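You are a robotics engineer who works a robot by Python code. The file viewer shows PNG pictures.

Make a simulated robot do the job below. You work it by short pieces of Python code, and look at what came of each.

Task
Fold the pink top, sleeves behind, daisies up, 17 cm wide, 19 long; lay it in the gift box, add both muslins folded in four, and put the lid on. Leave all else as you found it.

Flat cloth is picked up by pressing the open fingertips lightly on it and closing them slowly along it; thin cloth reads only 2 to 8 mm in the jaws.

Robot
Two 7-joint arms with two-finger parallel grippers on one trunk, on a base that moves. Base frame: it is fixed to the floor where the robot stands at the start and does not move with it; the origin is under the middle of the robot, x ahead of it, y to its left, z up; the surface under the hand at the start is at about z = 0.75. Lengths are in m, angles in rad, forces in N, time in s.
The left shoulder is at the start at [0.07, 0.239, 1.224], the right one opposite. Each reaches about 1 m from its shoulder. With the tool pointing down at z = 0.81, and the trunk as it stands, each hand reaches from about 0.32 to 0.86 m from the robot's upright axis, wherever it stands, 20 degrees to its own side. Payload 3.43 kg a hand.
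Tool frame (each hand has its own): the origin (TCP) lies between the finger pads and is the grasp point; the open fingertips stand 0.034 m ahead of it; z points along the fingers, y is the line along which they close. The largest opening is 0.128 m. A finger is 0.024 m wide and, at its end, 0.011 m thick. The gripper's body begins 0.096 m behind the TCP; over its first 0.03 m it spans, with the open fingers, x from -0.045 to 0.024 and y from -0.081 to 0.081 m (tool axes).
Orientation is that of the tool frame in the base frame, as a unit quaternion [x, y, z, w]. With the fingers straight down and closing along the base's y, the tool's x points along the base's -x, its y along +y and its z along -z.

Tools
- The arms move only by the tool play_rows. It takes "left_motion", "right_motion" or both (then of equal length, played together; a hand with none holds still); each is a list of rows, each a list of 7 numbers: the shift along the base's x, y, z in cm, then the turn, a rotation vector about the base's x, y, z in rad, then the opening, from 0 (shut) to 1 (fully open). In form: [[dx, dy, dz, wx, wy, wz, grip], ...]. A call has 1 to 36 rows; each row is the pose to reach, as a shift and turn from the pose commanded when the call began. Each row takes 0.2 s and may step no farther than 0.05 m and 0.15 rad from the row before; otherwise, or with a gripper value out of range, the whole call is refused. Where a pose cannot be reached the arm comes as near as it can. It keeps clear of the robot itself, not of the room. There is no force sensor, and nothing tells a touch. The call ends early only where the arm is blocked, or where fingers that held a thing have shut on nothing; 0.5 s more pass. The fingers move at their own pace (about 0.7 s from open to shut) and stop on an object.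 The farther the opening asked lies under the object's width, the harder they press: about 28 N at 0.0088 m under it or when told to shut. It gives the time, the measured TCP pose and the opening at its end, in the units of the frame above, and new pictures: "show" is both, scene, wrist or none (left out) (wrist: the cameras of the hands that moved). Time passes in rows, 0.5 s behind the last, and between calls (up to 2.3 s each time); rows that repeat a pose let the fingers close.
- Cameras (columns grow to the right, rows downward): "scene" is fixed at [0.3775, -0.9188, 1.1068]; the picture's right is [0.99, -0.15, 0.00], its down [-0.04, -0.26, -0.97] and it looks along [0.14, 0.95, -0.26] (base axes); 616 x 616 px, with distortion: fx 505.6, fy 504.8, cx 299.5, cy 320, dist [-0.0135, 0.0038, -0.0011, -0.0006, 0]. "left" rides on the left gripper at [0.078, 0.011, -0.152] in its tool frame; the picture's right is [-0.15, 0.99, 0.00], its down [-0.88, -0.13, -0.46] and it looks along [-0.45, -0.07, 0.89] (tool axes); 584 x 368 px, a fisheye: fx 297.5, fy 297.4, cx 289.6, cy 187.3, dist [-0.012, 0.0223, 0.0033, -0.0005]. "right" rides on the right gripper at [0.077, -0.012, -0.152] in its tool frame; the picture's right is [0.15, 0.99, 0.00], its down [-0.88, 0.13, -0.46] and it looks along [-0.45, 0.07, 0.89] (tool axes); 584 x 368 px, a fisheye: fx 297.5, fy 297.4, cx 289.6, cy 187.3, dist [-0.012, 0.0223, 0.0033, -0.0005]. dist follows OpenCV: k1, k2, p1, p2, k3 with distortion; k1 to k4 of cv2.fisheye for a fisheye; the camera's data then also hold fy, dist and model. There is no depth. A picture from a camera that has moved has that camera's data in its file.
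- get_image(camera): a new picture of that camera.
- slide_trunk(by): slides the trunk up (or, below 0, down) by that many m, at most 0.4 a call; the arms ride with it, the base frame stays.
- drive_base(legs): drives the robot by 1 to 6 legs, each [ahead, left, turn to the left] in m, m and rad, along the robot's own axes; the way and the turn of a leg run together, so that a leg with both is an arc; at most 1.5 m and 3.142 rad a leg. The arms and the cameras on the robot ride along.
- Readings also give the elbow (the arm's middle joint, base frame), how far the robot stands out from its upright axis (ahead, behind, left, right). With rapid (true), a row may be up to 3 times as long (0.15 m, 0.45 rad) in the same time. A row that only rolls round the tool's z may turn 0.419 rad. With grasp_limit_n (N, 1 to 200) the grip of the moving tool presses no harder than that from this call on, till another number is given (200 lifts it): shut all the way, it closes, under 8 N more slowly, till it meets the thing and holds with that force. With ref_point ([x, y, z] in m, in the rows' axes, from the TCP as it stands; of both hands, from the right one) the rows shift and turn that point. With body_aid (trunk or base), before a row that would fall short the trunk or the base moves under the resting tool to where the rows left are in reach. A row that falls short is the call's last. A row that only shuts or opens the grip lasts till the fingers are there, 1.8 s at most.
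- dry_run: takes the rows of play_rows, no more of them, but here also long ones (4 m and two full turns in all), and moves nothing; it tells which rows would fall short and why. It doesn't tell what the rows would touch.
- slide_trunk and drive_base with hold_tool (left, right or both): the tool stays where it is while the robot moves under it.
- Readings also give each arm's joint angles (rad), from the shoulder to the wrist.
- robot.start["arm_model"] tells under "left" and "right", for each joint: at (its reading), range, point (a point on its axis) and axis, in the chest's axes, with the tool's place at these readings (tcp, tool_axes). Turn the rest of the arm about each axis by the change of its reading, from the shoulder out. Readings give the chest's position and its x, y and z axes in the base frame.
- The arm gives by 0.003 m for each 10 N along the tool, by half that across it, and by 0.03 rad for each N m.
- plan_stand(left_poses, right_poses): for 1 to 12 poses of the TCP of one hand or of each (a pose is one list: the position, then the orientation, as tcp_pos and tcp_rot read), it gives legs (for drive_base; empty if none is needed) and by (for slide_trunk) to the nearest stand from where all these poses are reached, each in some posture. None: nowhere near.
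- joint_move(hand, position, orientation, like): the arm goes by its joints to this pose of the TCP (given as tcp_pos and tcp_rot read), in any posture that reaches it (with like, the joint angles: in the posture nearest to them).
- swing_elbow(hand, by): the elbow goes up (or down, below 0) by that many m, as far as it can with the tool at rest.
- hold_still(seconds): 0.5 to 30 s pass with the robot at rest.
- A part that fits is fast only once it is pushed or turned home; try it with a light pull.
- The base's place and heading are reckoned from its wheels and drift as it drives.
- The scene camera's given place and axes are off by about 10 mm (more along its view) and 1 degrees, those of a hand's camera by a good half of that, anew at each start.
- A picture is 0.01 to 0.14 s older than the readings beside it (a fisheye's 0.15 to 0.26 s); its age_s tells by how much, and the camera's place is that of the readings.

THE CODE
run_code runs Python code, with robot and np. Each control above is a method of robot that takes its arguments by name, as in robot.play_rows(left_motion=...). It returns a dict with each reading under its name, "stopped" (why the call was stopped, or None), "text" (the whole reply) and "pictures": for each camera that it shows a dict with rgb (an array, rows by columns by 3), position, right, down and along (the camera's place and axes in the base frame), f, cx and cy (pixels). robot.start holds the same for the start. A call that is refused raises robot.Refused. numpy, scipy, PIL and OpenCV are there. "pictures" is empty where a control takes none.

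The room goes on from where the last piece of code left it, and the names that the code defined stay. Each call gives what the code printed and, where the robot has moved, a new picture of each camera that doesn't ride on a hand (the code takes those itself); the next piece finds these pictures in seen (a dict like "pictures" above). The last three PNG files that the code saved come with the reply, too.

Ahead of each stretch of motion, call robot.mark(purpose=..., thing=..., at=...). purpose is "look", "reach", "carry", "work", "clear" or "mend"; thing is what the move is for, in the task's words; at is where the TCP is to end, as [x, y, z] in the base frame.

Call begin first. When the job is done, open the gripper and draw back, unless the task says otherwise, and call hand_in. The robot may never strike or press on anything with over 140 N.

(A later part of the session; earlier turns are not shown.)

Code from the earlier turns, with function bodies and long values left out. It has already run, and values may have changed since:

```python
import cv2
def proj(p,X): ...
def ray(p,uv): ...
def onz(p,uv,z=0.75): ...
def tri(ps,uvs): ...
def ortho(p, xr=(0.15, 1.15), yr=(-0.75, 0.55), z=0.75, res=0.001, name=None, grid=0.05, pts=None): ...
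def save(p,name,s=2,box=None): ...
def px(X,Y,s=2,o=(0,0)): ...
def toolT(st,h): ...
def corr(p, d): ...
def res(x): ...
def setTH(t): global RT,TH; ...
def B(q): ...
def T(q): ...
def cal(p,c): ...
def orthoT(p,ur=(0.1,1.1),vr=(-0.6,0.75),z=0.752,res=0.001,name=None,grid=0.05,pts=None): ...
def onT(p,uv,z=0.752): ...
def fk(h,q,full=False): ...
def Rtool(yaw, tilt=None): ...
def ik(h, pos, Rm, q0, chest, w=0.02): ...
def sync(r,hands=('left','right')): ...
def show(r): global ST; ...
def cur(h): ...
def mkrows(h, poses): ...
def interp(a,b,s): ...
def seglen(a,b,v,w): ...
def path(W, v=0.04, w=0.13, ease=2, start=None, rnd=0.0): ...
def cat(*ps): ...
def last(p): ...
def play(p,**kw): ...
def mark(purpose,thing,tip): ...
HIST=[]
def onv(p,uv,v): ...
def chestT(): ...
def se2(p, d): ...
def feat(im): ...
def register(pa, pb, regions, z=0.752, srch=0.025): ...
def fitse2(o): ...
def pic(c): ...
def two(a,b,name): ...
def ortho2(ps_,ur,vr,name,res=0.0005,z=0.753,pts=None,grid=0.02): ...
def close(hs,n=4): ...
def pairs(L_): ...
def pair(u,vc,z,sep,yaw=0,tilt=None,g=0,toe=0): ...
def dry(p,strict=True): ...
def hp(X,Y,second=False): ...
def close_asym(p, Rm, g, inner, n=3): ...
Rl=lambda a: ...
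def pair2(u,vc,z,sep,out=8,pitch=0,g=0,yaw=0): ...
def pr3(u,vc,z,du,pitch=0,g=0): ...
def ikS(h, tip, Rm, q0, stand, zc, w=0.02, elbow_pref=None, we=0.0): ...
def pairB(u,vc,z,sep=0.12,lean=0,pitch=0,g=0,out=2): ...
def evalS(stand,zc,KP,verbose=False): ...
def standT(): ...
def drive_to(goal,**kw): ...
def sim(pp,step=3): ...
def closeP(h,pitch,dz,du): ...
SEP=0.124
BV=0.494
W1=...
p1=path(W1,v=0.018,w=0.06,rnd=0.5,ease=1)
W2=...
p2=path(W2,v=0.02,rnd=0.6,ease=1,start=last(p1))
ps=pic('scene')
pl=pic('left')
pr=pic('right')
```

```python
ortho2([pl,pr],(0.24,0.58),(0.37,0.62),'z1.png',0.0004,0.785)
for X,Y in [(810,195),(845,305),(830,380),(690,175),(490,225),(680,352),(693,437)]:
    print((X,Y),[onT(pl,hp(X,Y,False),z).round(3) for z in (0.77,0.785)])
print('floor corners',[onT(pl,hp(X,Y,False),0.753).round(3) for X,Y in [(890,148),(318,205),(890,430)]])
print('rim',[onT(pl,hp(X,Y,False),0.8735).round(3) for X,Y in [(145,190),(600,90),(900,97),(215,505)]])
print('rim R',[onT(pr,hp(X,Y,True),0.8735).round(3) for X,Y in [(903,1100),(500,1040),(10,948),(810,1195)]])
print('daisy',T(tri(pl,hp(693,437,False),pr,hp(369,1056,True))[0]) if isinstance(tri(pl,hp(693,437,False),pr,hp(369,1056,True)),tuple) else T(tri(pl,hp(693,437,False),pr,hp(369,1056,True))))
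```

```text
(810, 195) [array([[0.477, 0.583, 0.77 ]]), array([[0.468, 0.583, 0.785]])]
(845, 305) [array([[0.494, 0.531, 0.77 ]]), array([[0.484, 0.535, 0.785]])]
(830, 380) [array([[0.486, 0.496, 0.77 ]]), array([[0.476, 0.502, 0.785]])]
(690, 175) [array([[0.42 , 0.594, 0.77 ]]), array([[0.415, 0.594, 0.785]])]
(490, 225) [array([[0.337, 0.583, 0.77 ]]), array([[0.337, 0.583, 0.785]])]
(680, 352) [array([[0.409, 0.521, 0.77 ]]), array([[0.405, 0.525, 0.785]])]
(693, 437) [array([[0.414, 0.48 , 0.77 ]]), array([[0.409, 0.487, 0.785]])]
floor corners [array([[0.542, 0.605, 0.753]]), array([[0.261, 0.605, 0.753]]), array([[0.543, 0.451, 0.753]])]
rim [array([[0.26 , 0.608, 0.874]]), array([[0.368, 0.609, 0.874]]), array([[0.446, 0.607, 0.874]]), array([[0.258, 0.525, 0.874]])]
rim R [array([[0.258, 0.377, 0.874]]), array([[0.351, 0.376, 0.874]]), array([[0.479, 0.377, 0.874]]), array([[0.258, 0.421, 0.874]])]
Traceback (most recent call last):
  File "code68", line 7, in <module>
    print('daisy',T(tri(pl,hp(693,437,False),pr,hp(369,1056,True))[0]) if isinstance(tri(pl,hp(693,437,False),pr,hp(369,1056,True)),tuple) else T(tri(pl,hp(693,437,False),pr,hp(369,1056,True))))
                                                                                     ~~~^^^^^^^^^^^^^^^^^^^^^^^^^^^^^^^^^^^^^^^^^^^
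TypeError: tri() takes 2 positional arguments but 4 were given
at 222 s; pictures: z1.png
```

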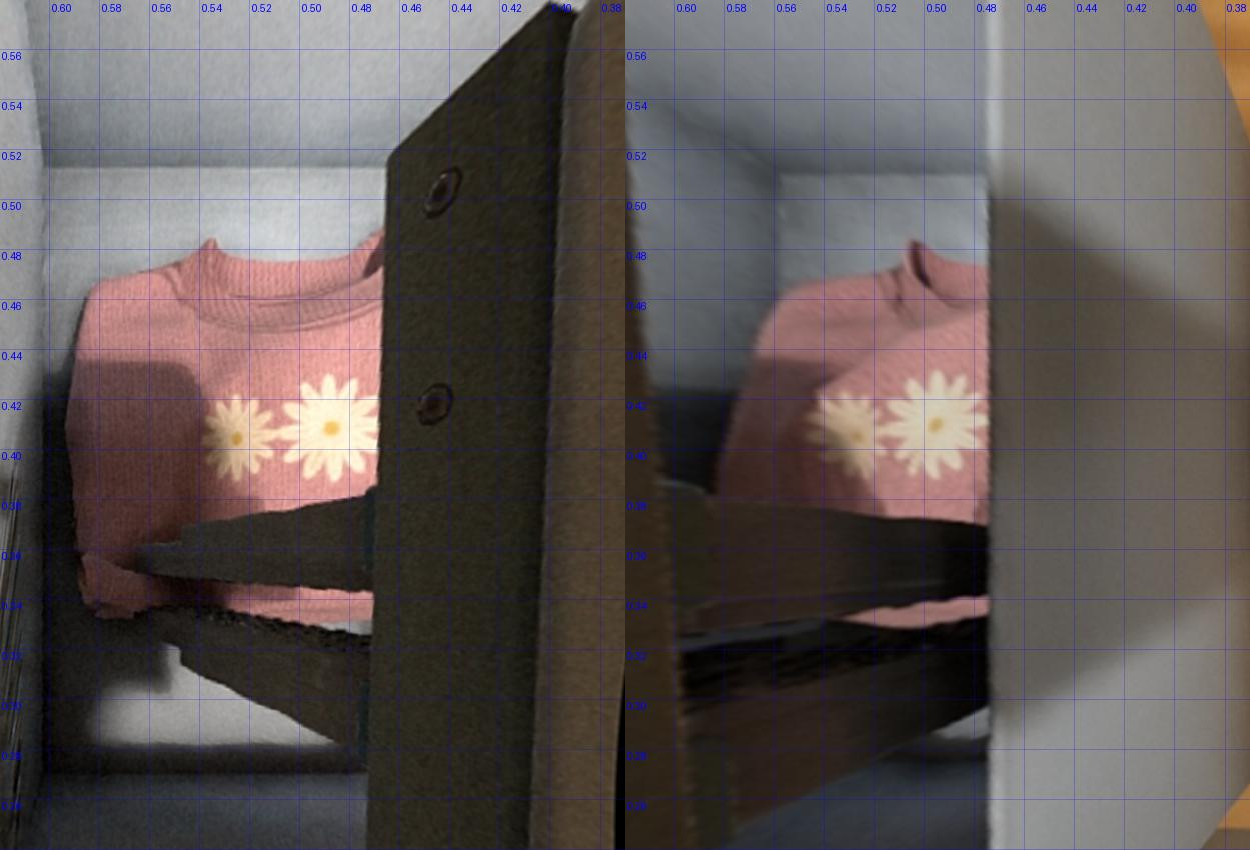

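```python
def W2(lst): return {'left':[x[0] for x in lst],'right':[x[1] for x in lst]}
pa=path(W2([pairB(0.334,BV,0.774,SEP,14.5,-1,0,out=.5)]),v=0.02)
rel=[pairB(0.331,BV,0.774,SEP,14.5,-1,0.14,out=.5),pairB(0.327,BV,0.774,SEP,14.5,-1,0.2,out=.5),pairB(0.324,BV,0.775,SEP,14.5,0,0.22,out=.5),pairB(0.321,BV,0.778,SEP,14.5,0,0.22,out=.5)]
pb=W2(rel)
pc=path(W2([pairB(0.312,BV,0.792,SEP,14.5,0,0.22,out=.5),pairB(0.315,BV-0.01,0.84,SEP,14.5,0,0.22,out=.5),pairB(0.335,BV-0.03,0.91,SEP,14.5,-2,0.3,out=.5),pairB(0.40,BV-0.055,0.965,SEP+0.02,12,-4,0.8,out=.5)]),v=0.035,start={'left':rel[-1][0],'right':rel[-1][1]},rnd=0.5)
pp=cat(pa,pb,pc); sim(pp,2); dry(pp)
```

```text
left q end [ 1.7   0.5  -2.06  1.42  1.53 -1.15 -1.3 ] q4 1.24 1.52 elbow min [0.03 0.48 1.24] max [0.07 0.49 1.35] err 0.0
right q end [ 1.28  0.04 -1.4   1.41  1.11 -1.51  0.42] q4 0.91 1.41 elbow min [ 0.38 -0.01  1.11] max [0.49 0.04 1.2 ] err 0.0
dry 16 every row is in reach
at 222 s; pictures: scene
```

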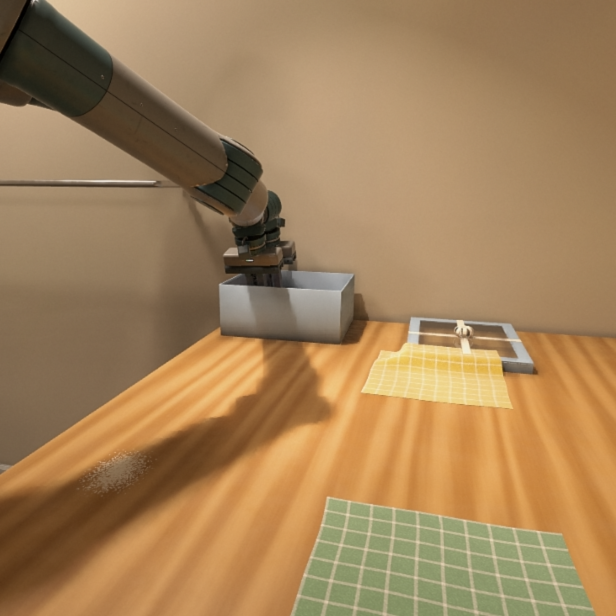

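```python
mark('carry','pink top',(0.334,BV,0.774)); r=play(pa)
mark('clear','pink top',(0.40,BV-0.055,0.965)); r=play(cat(pb,pc))
pl=pic('left'); pr=pic('right')
two(pl,pr,'z1.png')
ortho2([pl,pr],(0.24,0.58),(0.36,0.62),'z2.png',0.0004,0.775)
```

```text
t 222.6 stopped None
  left tip [0.3352 0.5553 0.7754] err mm [ 1.1 -0.7  1.4] rot [-0.  -0.2 -0.1] w 0.0105 q [ 1.43  0.51 -2.17  1.28  1.33 -0.93 -1.28] elb [0.06 0.48 1.25]
  right tip [0.3349 0.4309 0.7737] err mm [ 0.8 -1.1 -0.3] rot [ 0.  -0.1 -0.1] w 0.0078 q [ 1.05 -0.18 -1.53  0.98  0.96 -1.15  0.34] elb [0.4  0.03 1.11]
   left joints allow a turn about the tool's z of [1.745, -4.538]
   right joints allow a turn about the tool's z of [2.793, -2.443]
t 225.9 stopped None
  left tip [0.4004 0.5105 0.9659] err mm [ 0.4 -0.4  1. ] rot [-0.2  0.   0. ] w 0.1027 q [ 1.68  0.52 -2.    1.46  1.49 -1.19 -1.28] elb [0.06 0.48 1.35]
  right tip [0.401  0.3657 0.9652] err mm [ 1.1 -1.3  0.2] rot [0.  0.2 0.1] w 0.1023 q [ 1.29  0.06 -1.41  1.46  1.11 -1.51  0.46] elb [ 0.5  -0.01  1.2 ]
   left joints allow a turn about the tool's z of [1.571, -4.363]
   right joints allow a turn about the tool's z of [3.142, -3.491]
at 226 s; pictures: scene, z1.png, z2.png
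```

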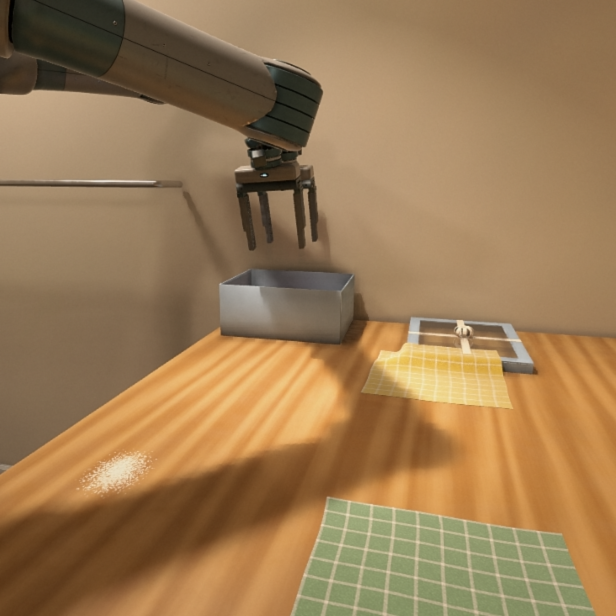

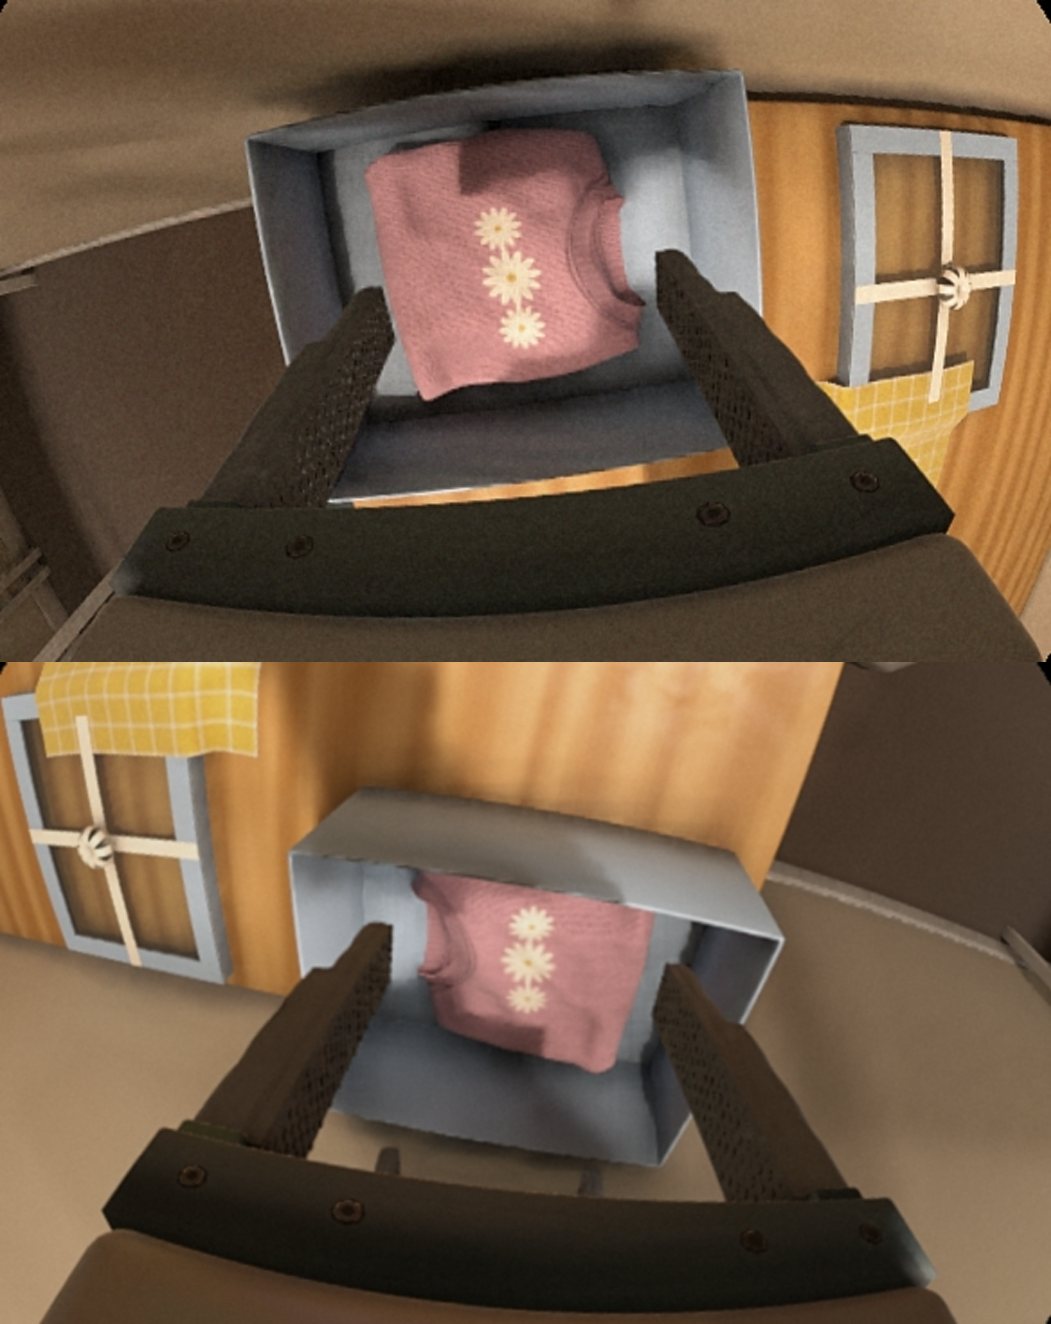

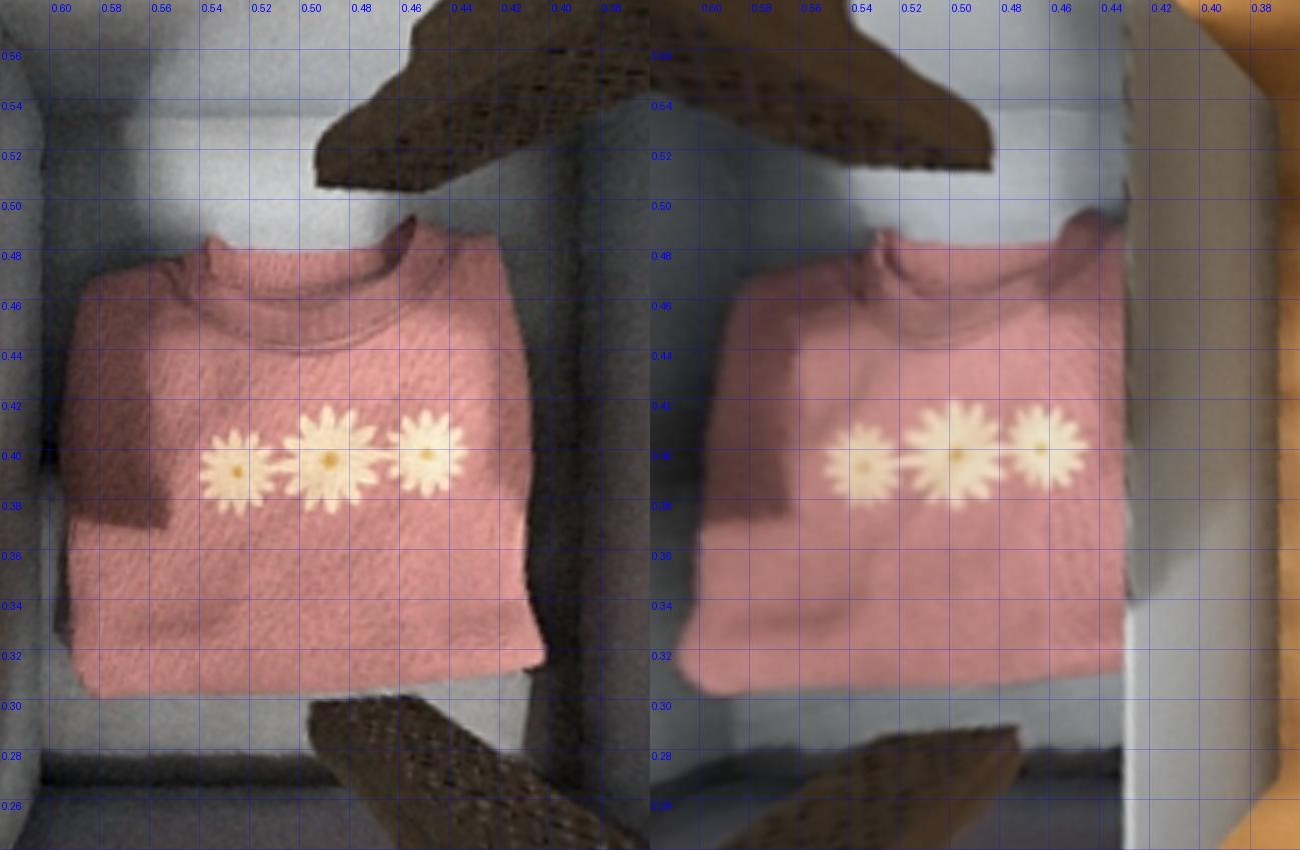

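```python
def avgpic(cam,n=4):
    ps_=[pic(cam) for _ in range(n)]; p=dict(ps_[0]); p['rgb']=np.mean([q['rgb'].astype(float) for q in ps_],0).round().astype(np.uint8); return p
pl=avgpic('left'); pr=avgpic('right')
PL_top,PR_top=pl,pr
def gam(p,g=0.7):
    q=dict(p); q['rgb']=(255*(p['rgb']/255.)**g).astype(np.uint8); return q
save(gam(pl),'z1.png',5,(170,40,400,250))
save(gam(pr),'z2.png',5,(200,90,400,260))
print(T(pl['position']),T(pr['position']))
```

```text
[0.39815392 0.54747666 1.1626829 ] [0.40388124 0.24799249 1.12656413]
at 226 s; pictures: z1.png, z2.png
```

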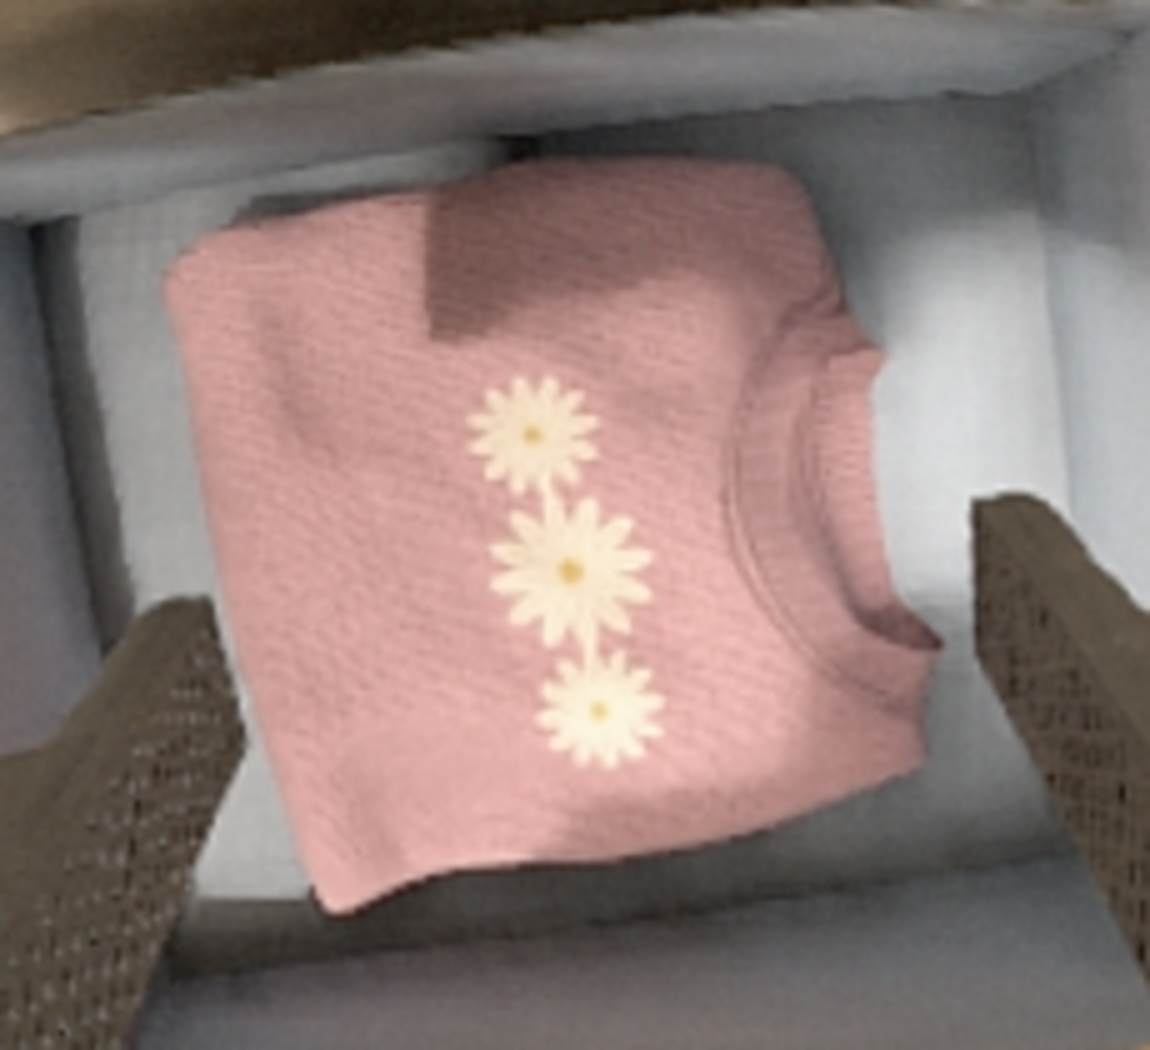

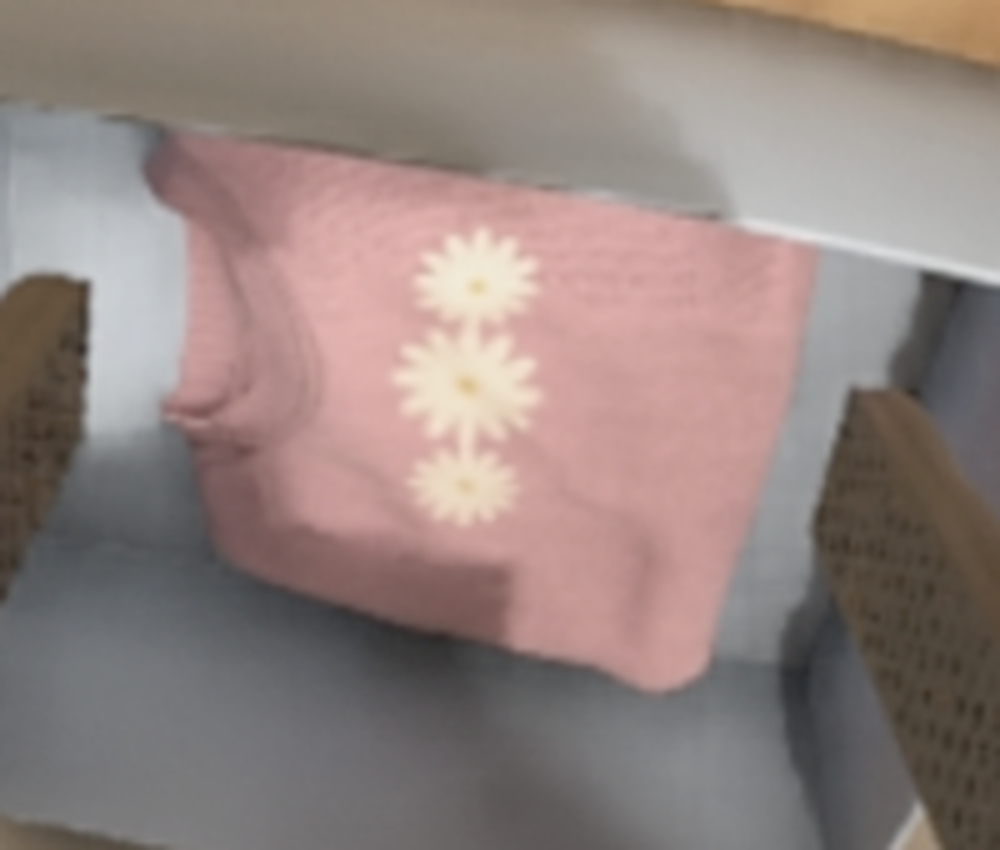

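```python
L=lambda X,Y:px(X,Y,5,(170,40)); Rr=lambda X,Y:px(X,Y,5,(200,90))
for n,a,b in [('daisyL',(532,435),(464,486)),('daisyC',(571,571),(468,384)),('daisyR',(599,710),(478,287)),('collarL',(882,353),(163,408)),('nearL',(175,262),(690,685)),('farL',(788,172),(228,562))]:
    X,e=tri([pl,pr],[L(*a),Rr(*b)]); print(n,T(X).round(4),e)
for z in (0.77,0.78,0.79):
    pts=np.array([onT(pl,L(*a),z)[0] for a in [(165,280),(205,237),(370,200),(520,160),(650,157),(770,165),(800,185),(885,355),(942,645),(922,765),(760,830),(600,862),(450,872),(340,914),(318,900),(240,680)]])
    rect=cv2.minAreaRect((pts[:,:2]*1000).astype(np.float32)); print(z,np.round(rect[1],1),round(rect[2],1))
    if z==0.78: print(pts.round(3))
print('floor',[onT(pl,L(*a),0.753)[0].round(3) for a in [(32,228),(1025,95),(1095,850),(500,938),(170,975)]])
```

```text
daisyL [0.3926 0.5258 0.786 ] [0.0013, 0.0013]
daisyC [0.3973 0.4897 0.7852] [0.001, 0.001]
daisyR [0.3995 0.4538 0.7914] [0.001, 0.001]
collarL [0.4895 0.5349 0.7624] [0.0015, 0.0015]
nearL [0.3101 0.5836 0.7948] [0.0004, 0.0004]
farL [0.4658 0.5858 0.7731] [0.0007, 0.0007]
0.77 [190.9 192.6] 4.4
0.78 [186.  187.7] 4.4
[[0.303 0.581 0.78 ]
 [0.315 0.59  0.78 ]
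 [0.359 0.592 0.78 ]
 [0.398 0.596 0.78 ]
 [0.431 0.593 0.78 ]
 [0.461 0.587 0.78 ]
 [0.468 0.581 0.78 ]
 [0.485 0.535 0.78 ]
 [0.493 0.456 0.78 ]
 [0.484 0.423 0.78 ]
 [0.438 0.411 0.78 ]
 [0.393 0.408 0.78 ]
 [0.352 0.411 0.78 ]
 [0.319 0.403 0.78 ]
 [0.314 0.408 0.78 ]
 [0.305 0.473 0.78 ]]
0.79 [181.2 182.8] 4.4
floor [array([0.259, 0.606, 0.753]), array([0.541, 0.605, 0.753]), array([0.544, 0.379, 0.753]), array([0.36 , 0.379, 0.753]), array([0.257, 0.38 , 0.753])]
at 226 s; pictures: none, as the robot has not moved
```

```python
wl=(np.array([0.39,0.385,0.925]),Rtool(-90,[8,0,0]),0.78)
wr=(np.array([0.47,0.12,0.93]),Rtool(90,[3,0,0]),0.28)
pp=path({'left':[wl],'right':[wr]},v=0.045); sim(pp,2); dry(pp)
mark('reach','pink top',wl[0]); r=play(pp)
pl=avgpic('left'); pr=avgpic('right')
two(pl,pr,'z1.png')
ortho2([gam(pl)],(0.24,0.58),(0.36,0.62),'z2.png',0.0003,0.775)
print(T(pl['position']))
```

```text
left q end [ 1.62  0.42 -2.01  1.6   1.48 -1.22 -1.04] q4 1.43 1.6 elbow min [0.07 0.46 1.33] max [0.1  0.48 1.34] err 0.0
right q end [ 1.2   0.56 -1.42  1.93  1.24 -1.59  0.44] q4 1.45 1.93 elbow min [ 0.5  -0.21  1.19] max [ 0.58 -0.02  1.2 ] err 0.0
dry 8 every row is in reach
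t 228.8 stopped None
  left tip [0.3912 0.385  0.9258] err mm [ 1.1 -0.   0.8] rot [-0.  -0.2  0. ] w 0.0995 q [ 1.64  0.42 -2.01  1.63  1.47 -1.23 -1.02] elb [0.1  0.46 1.33]
  right tip [0.4707 0.119  0.9297] err mm [ 0.7 -1.  -0.3] rot [0.1 0.  0. ] w 0.0359 q [ 1.2   0.58 -1.4   1.96  1.24 -1.6   0.46] elb [ 0.59 -0.21  1.18]
   left joints allow a turn about the tool's z of [1.92, -4.014]
   right joints allow a turn about the tool's z of [2.618, -3.491]
[0.40180736 0.4333943  1.11955905]
at 229 s; pictures: scene, z1.png, z2.png
```

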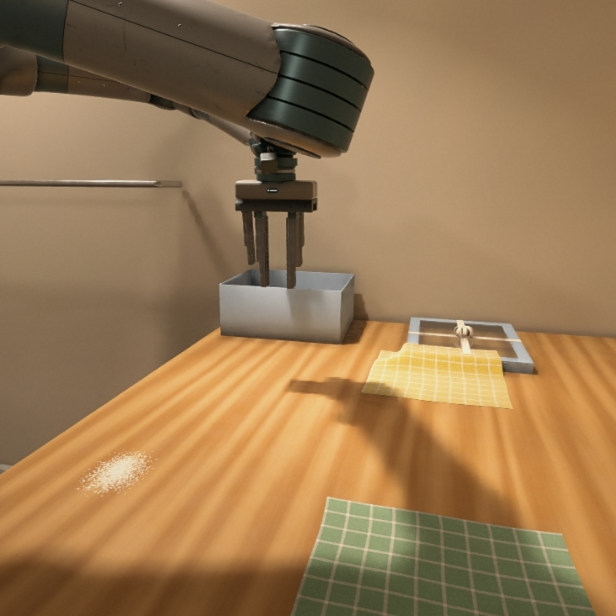

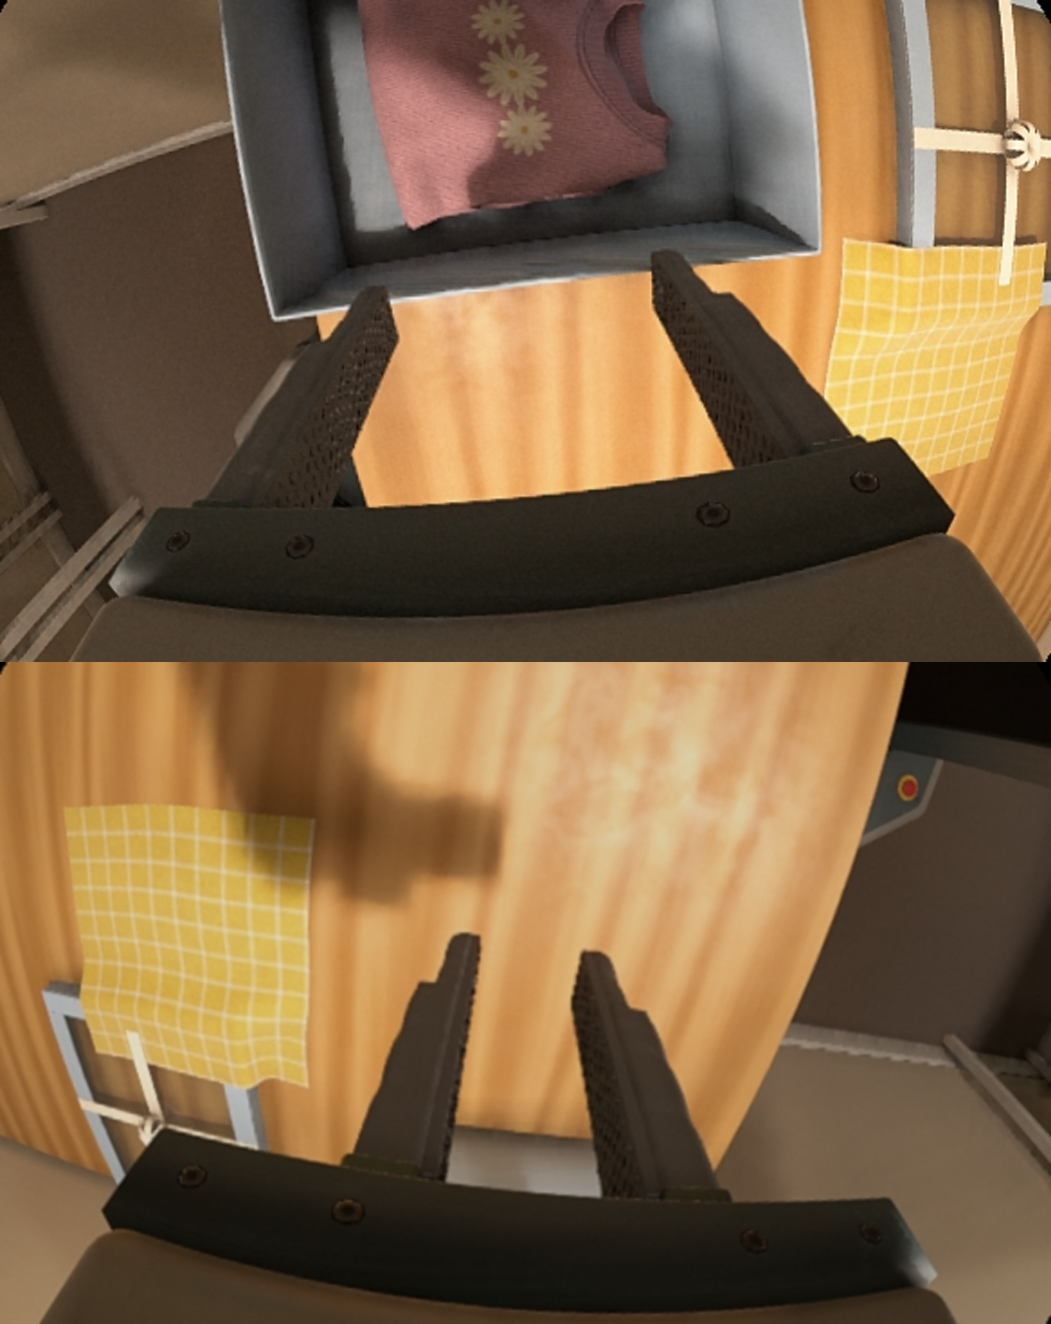

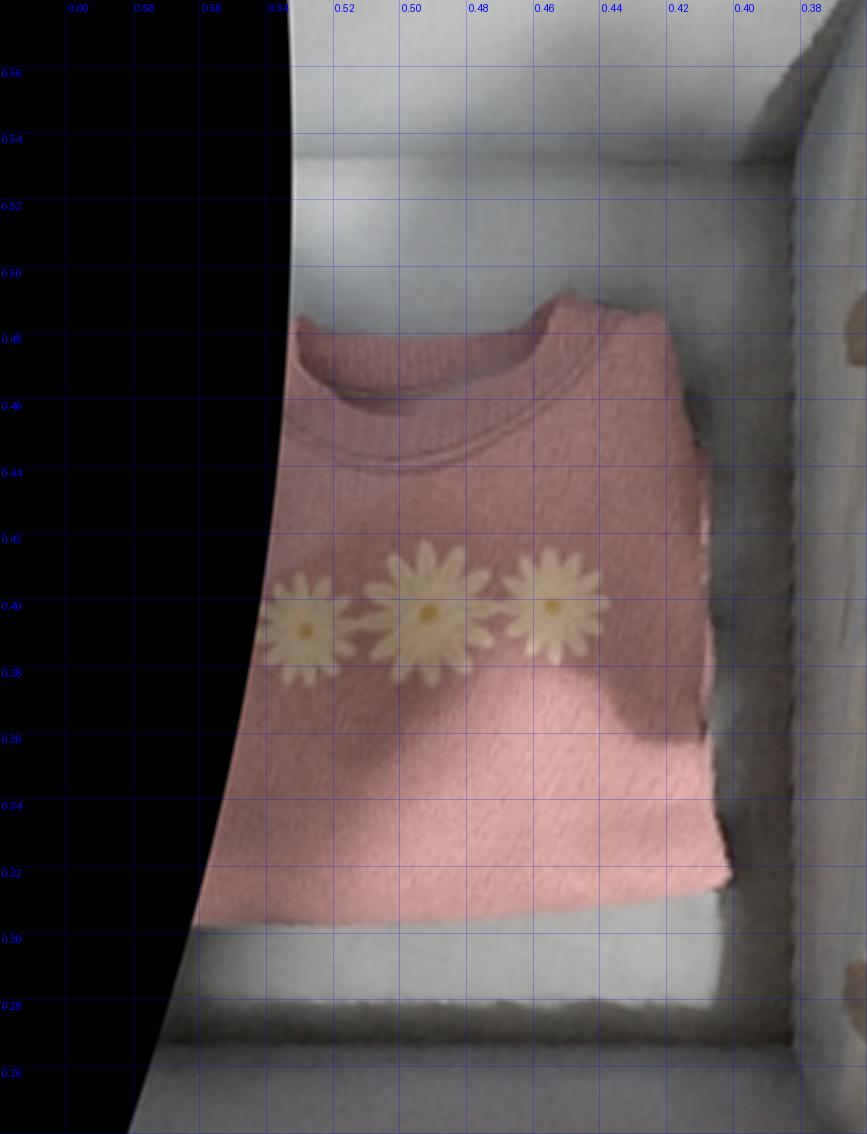

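```python
print('rim',[onT(pl,hp(X,Y,False),0.8735)[0].round(4) for X,Y in [(275,319),(450,295),(600,276),(818,252),(235,120),(812,120)]])
print('floor',[onT(pl,hp(X,Y,False),0.753)[0].round(4) for X,Y in [(348,266),(520,243),(737,221)]])
Rn=Rtool(-90,[-6,0,0]); g=0.78
pa=path({'left':[(np.array([0.385,0.402,0.89]),Rtool(-90,[-1,0,0]),g),(np.array([0.385,0.3945,0.81]),Rn,g),(np.array([0.385,0.394,0.760]),Rn,g)]},v=0.03)
pb=path({'left':[(np.array([0.385,0.427,0.760]),Rtool(-90,[-3,0,0]),g)]},v=0.008,ease=1,start={'left':pa['left'][-1]})
pp=cat(pa,pb); sim(pp,2); dry(pp)
```

```text
rim [array([0.258 , 0.3769, 0.8735]), array([0.3538, 0.3761, 0.8735]), array([0.4257, 0.3763, 0.8735]), array([0.541 , 0.3772, 0.8735]), array([0.2579, 0.4827, 0.8735]), array([0.5408, 0.4441, 0.8735])]
floor [array([0.2587, 0.3803, 0.753 ]), array([0.3848, 0.3784, 0.753 ]), array([0.5413, 0.3779, 0.753 ])]
left q end [ 1.31  0.4  -1.96  1.16  1.6  -1.02 -1.47] q4 1.16 1.57 elbow min [0.08 0.45 1.2 ] max [0.1  0.47 1.32] err 0.0
dry 13 every row is in reach
at 229 s; pictures: scene
```

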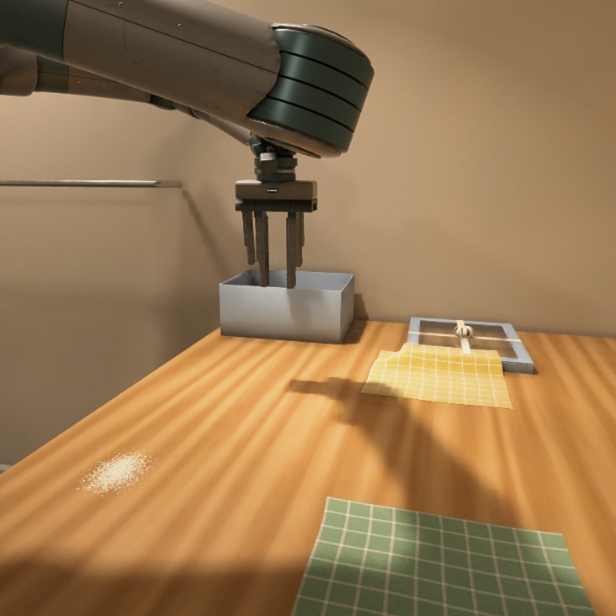

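```python
mark('reach','pink top',(0.385,0.394,0.76)); r=play(pa)
pl=avgpic('left',2); save(gam(pl),'z1.png',2)
```

```text
t 230.9 stopped None
  left tip [0.3853 0.3939 0.7606] err mm [ 0.4 -0.1  0.6] rot [ 0.   0.1 -0. ] w 0.0995 q [ 1.32  0.41 -1.96  1.25  1.61 -1.01 -1.41] elb [0.09 0.45 1.21]
  right tip [0.4704 0.1193 0.9299] err mm [ 0.4 -0.8 -0.2] rot [0.2 0.1 0. ] w 0.0359 q [ 1.21  0.58 -1.42  1.96  1.24 -1.59  0.47] elb [ 0.59 -0.21  1.19]
   left joints allow a turn about the tool's z of [1.571, -4.363]
at 231 s; pictures: scene, z1.png
```

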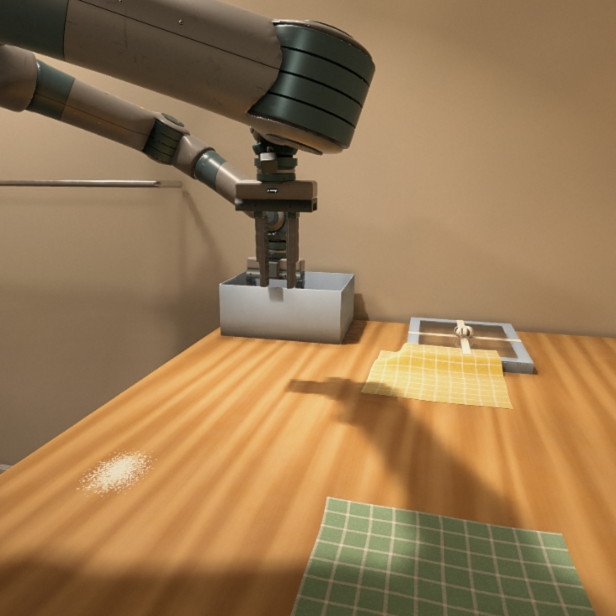

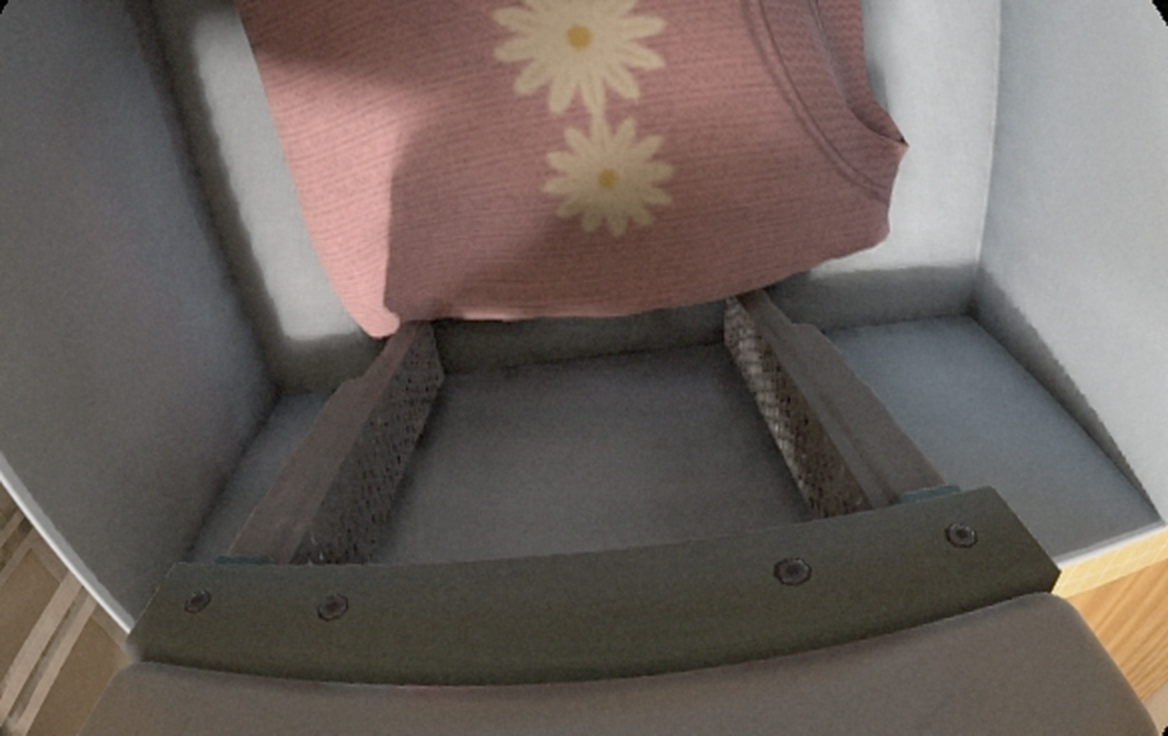

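```python
pb=path({'left':[(np.array([0.385,0.427,0.758]),Rtool(-90,[-3,0,0]),0.78)]},v=0.007,ease=1)
mark('work','pink top',(0.385,0.427,0.758)); r=play(pb)
pl=avgpic('left',2); pr=avgpic('right',2); two(gam(pl),gam(pr),'z1.png')
ortho2([gam(pl)],(0.24,0.58),(0.36,0.62),'z2.png',0.0004,0.785)
```

```text
t 232.8 stopped None
  left tip [0.3854 0.4258 0.759 ] err mm [ 0.6 -1.1  0.9] rot [-0.2  0.4  0.2] w 0.0995 q [ 1.32  0.41 -1.97  1.19  1.59 -1.02 -1.44] elb [0.09 0.45 1.21]
  right tip [0.4708 0.119  0.9297] err mm [ 0.9 -1.1 -0.4] rot [0.2 0.1 0. ] w 0.0359 q [ 1.21  0.58 -1.42  1.96  1.24 -1.59  0.46] elb [ 0.59 -0.21  1.19]
   left joints allow a turn about the tool's z of [1.396, -4.538]
at 234 s; pictures: scene, z1.png, z2.png
```

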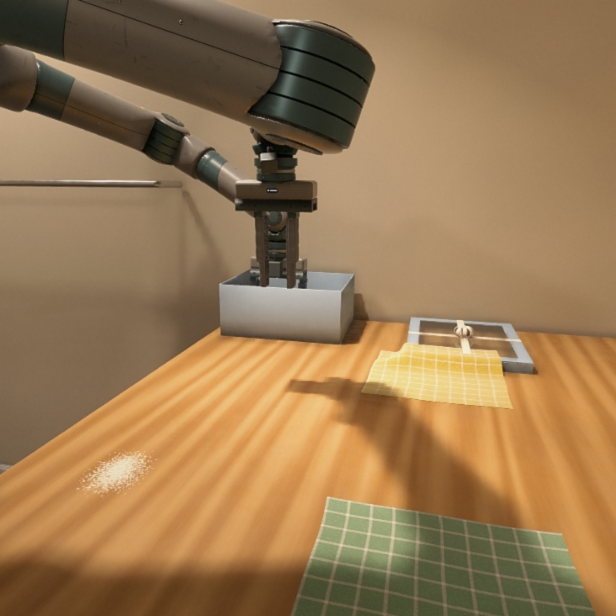

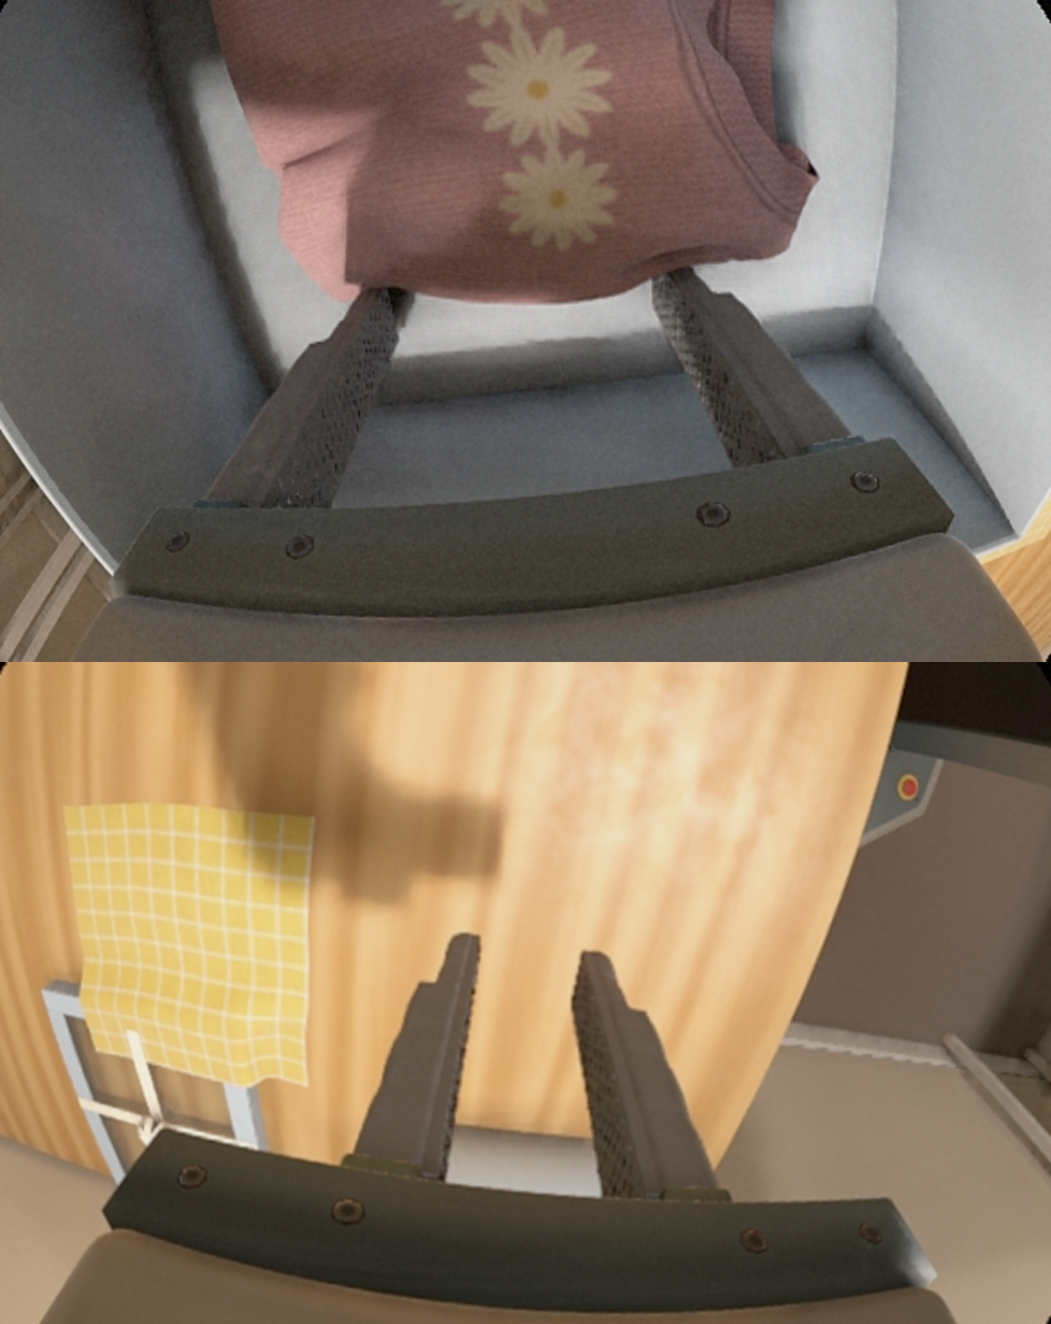

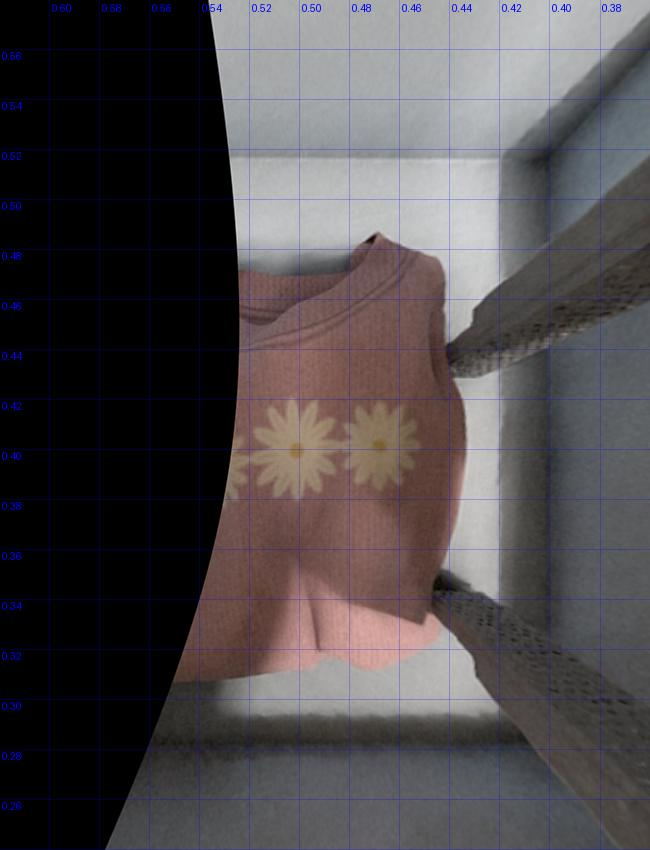

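```python
g=0.78
pa=path({'left':[(np.array([0.385,0.403,0.762]),Rtool(-90,[-3,0,0]),g),(np.array([0.387,0.402,0.82]),Rtool(-90,[0,0,0]),g),(np.array([0.39,0.425,0.88]),Rtool(-90,[7,0,0]),g),(np.array([0.395,0.465,0.94]),Rtool(-90,[14,0,0]),g)]},v=0.03,rnd=0.4)
dry(pa); mark('clear','pink top',(0.395,0.465,0.94)); r=play(pa)
pl=avgpic('left',3); save(gam(pl),'z1.png',2)
ortho2([gam(pl)],(0.24,0.58),(0.36,0.62),'z2.png',0.0003,0.78); print(T(pl['position']))
```

```text
dry 10 every row is in reach
t 238.8 stopped None
  left tip [0.3955 0.465  0.9407] err mm [0.4 0.1 0.7] rot [-0.1 -0.2  0.1] w 0.0995 q [ 1.66  0.45 -2.04  1.52  1.44 -1.24 -1.14] elb [0.09 0.47 1.34]
  right tip [0.4705 0.1192 0.9299] err mm [ 0.6 -0.9 -0.2] rot [0.2 0.1 0. ] w 0.0359 q [ 1.21  0.58 -1.42  1.96  1.24 -1.59  0.46] elb [ 0.59 -0.21  1.19]
   left joints allow a turn about the tool's z of [1.745, -4.189]
[0.40633543 0.49364372 1.13846859]
at 239 s; pictures: scene, z1.png, z2.png
```

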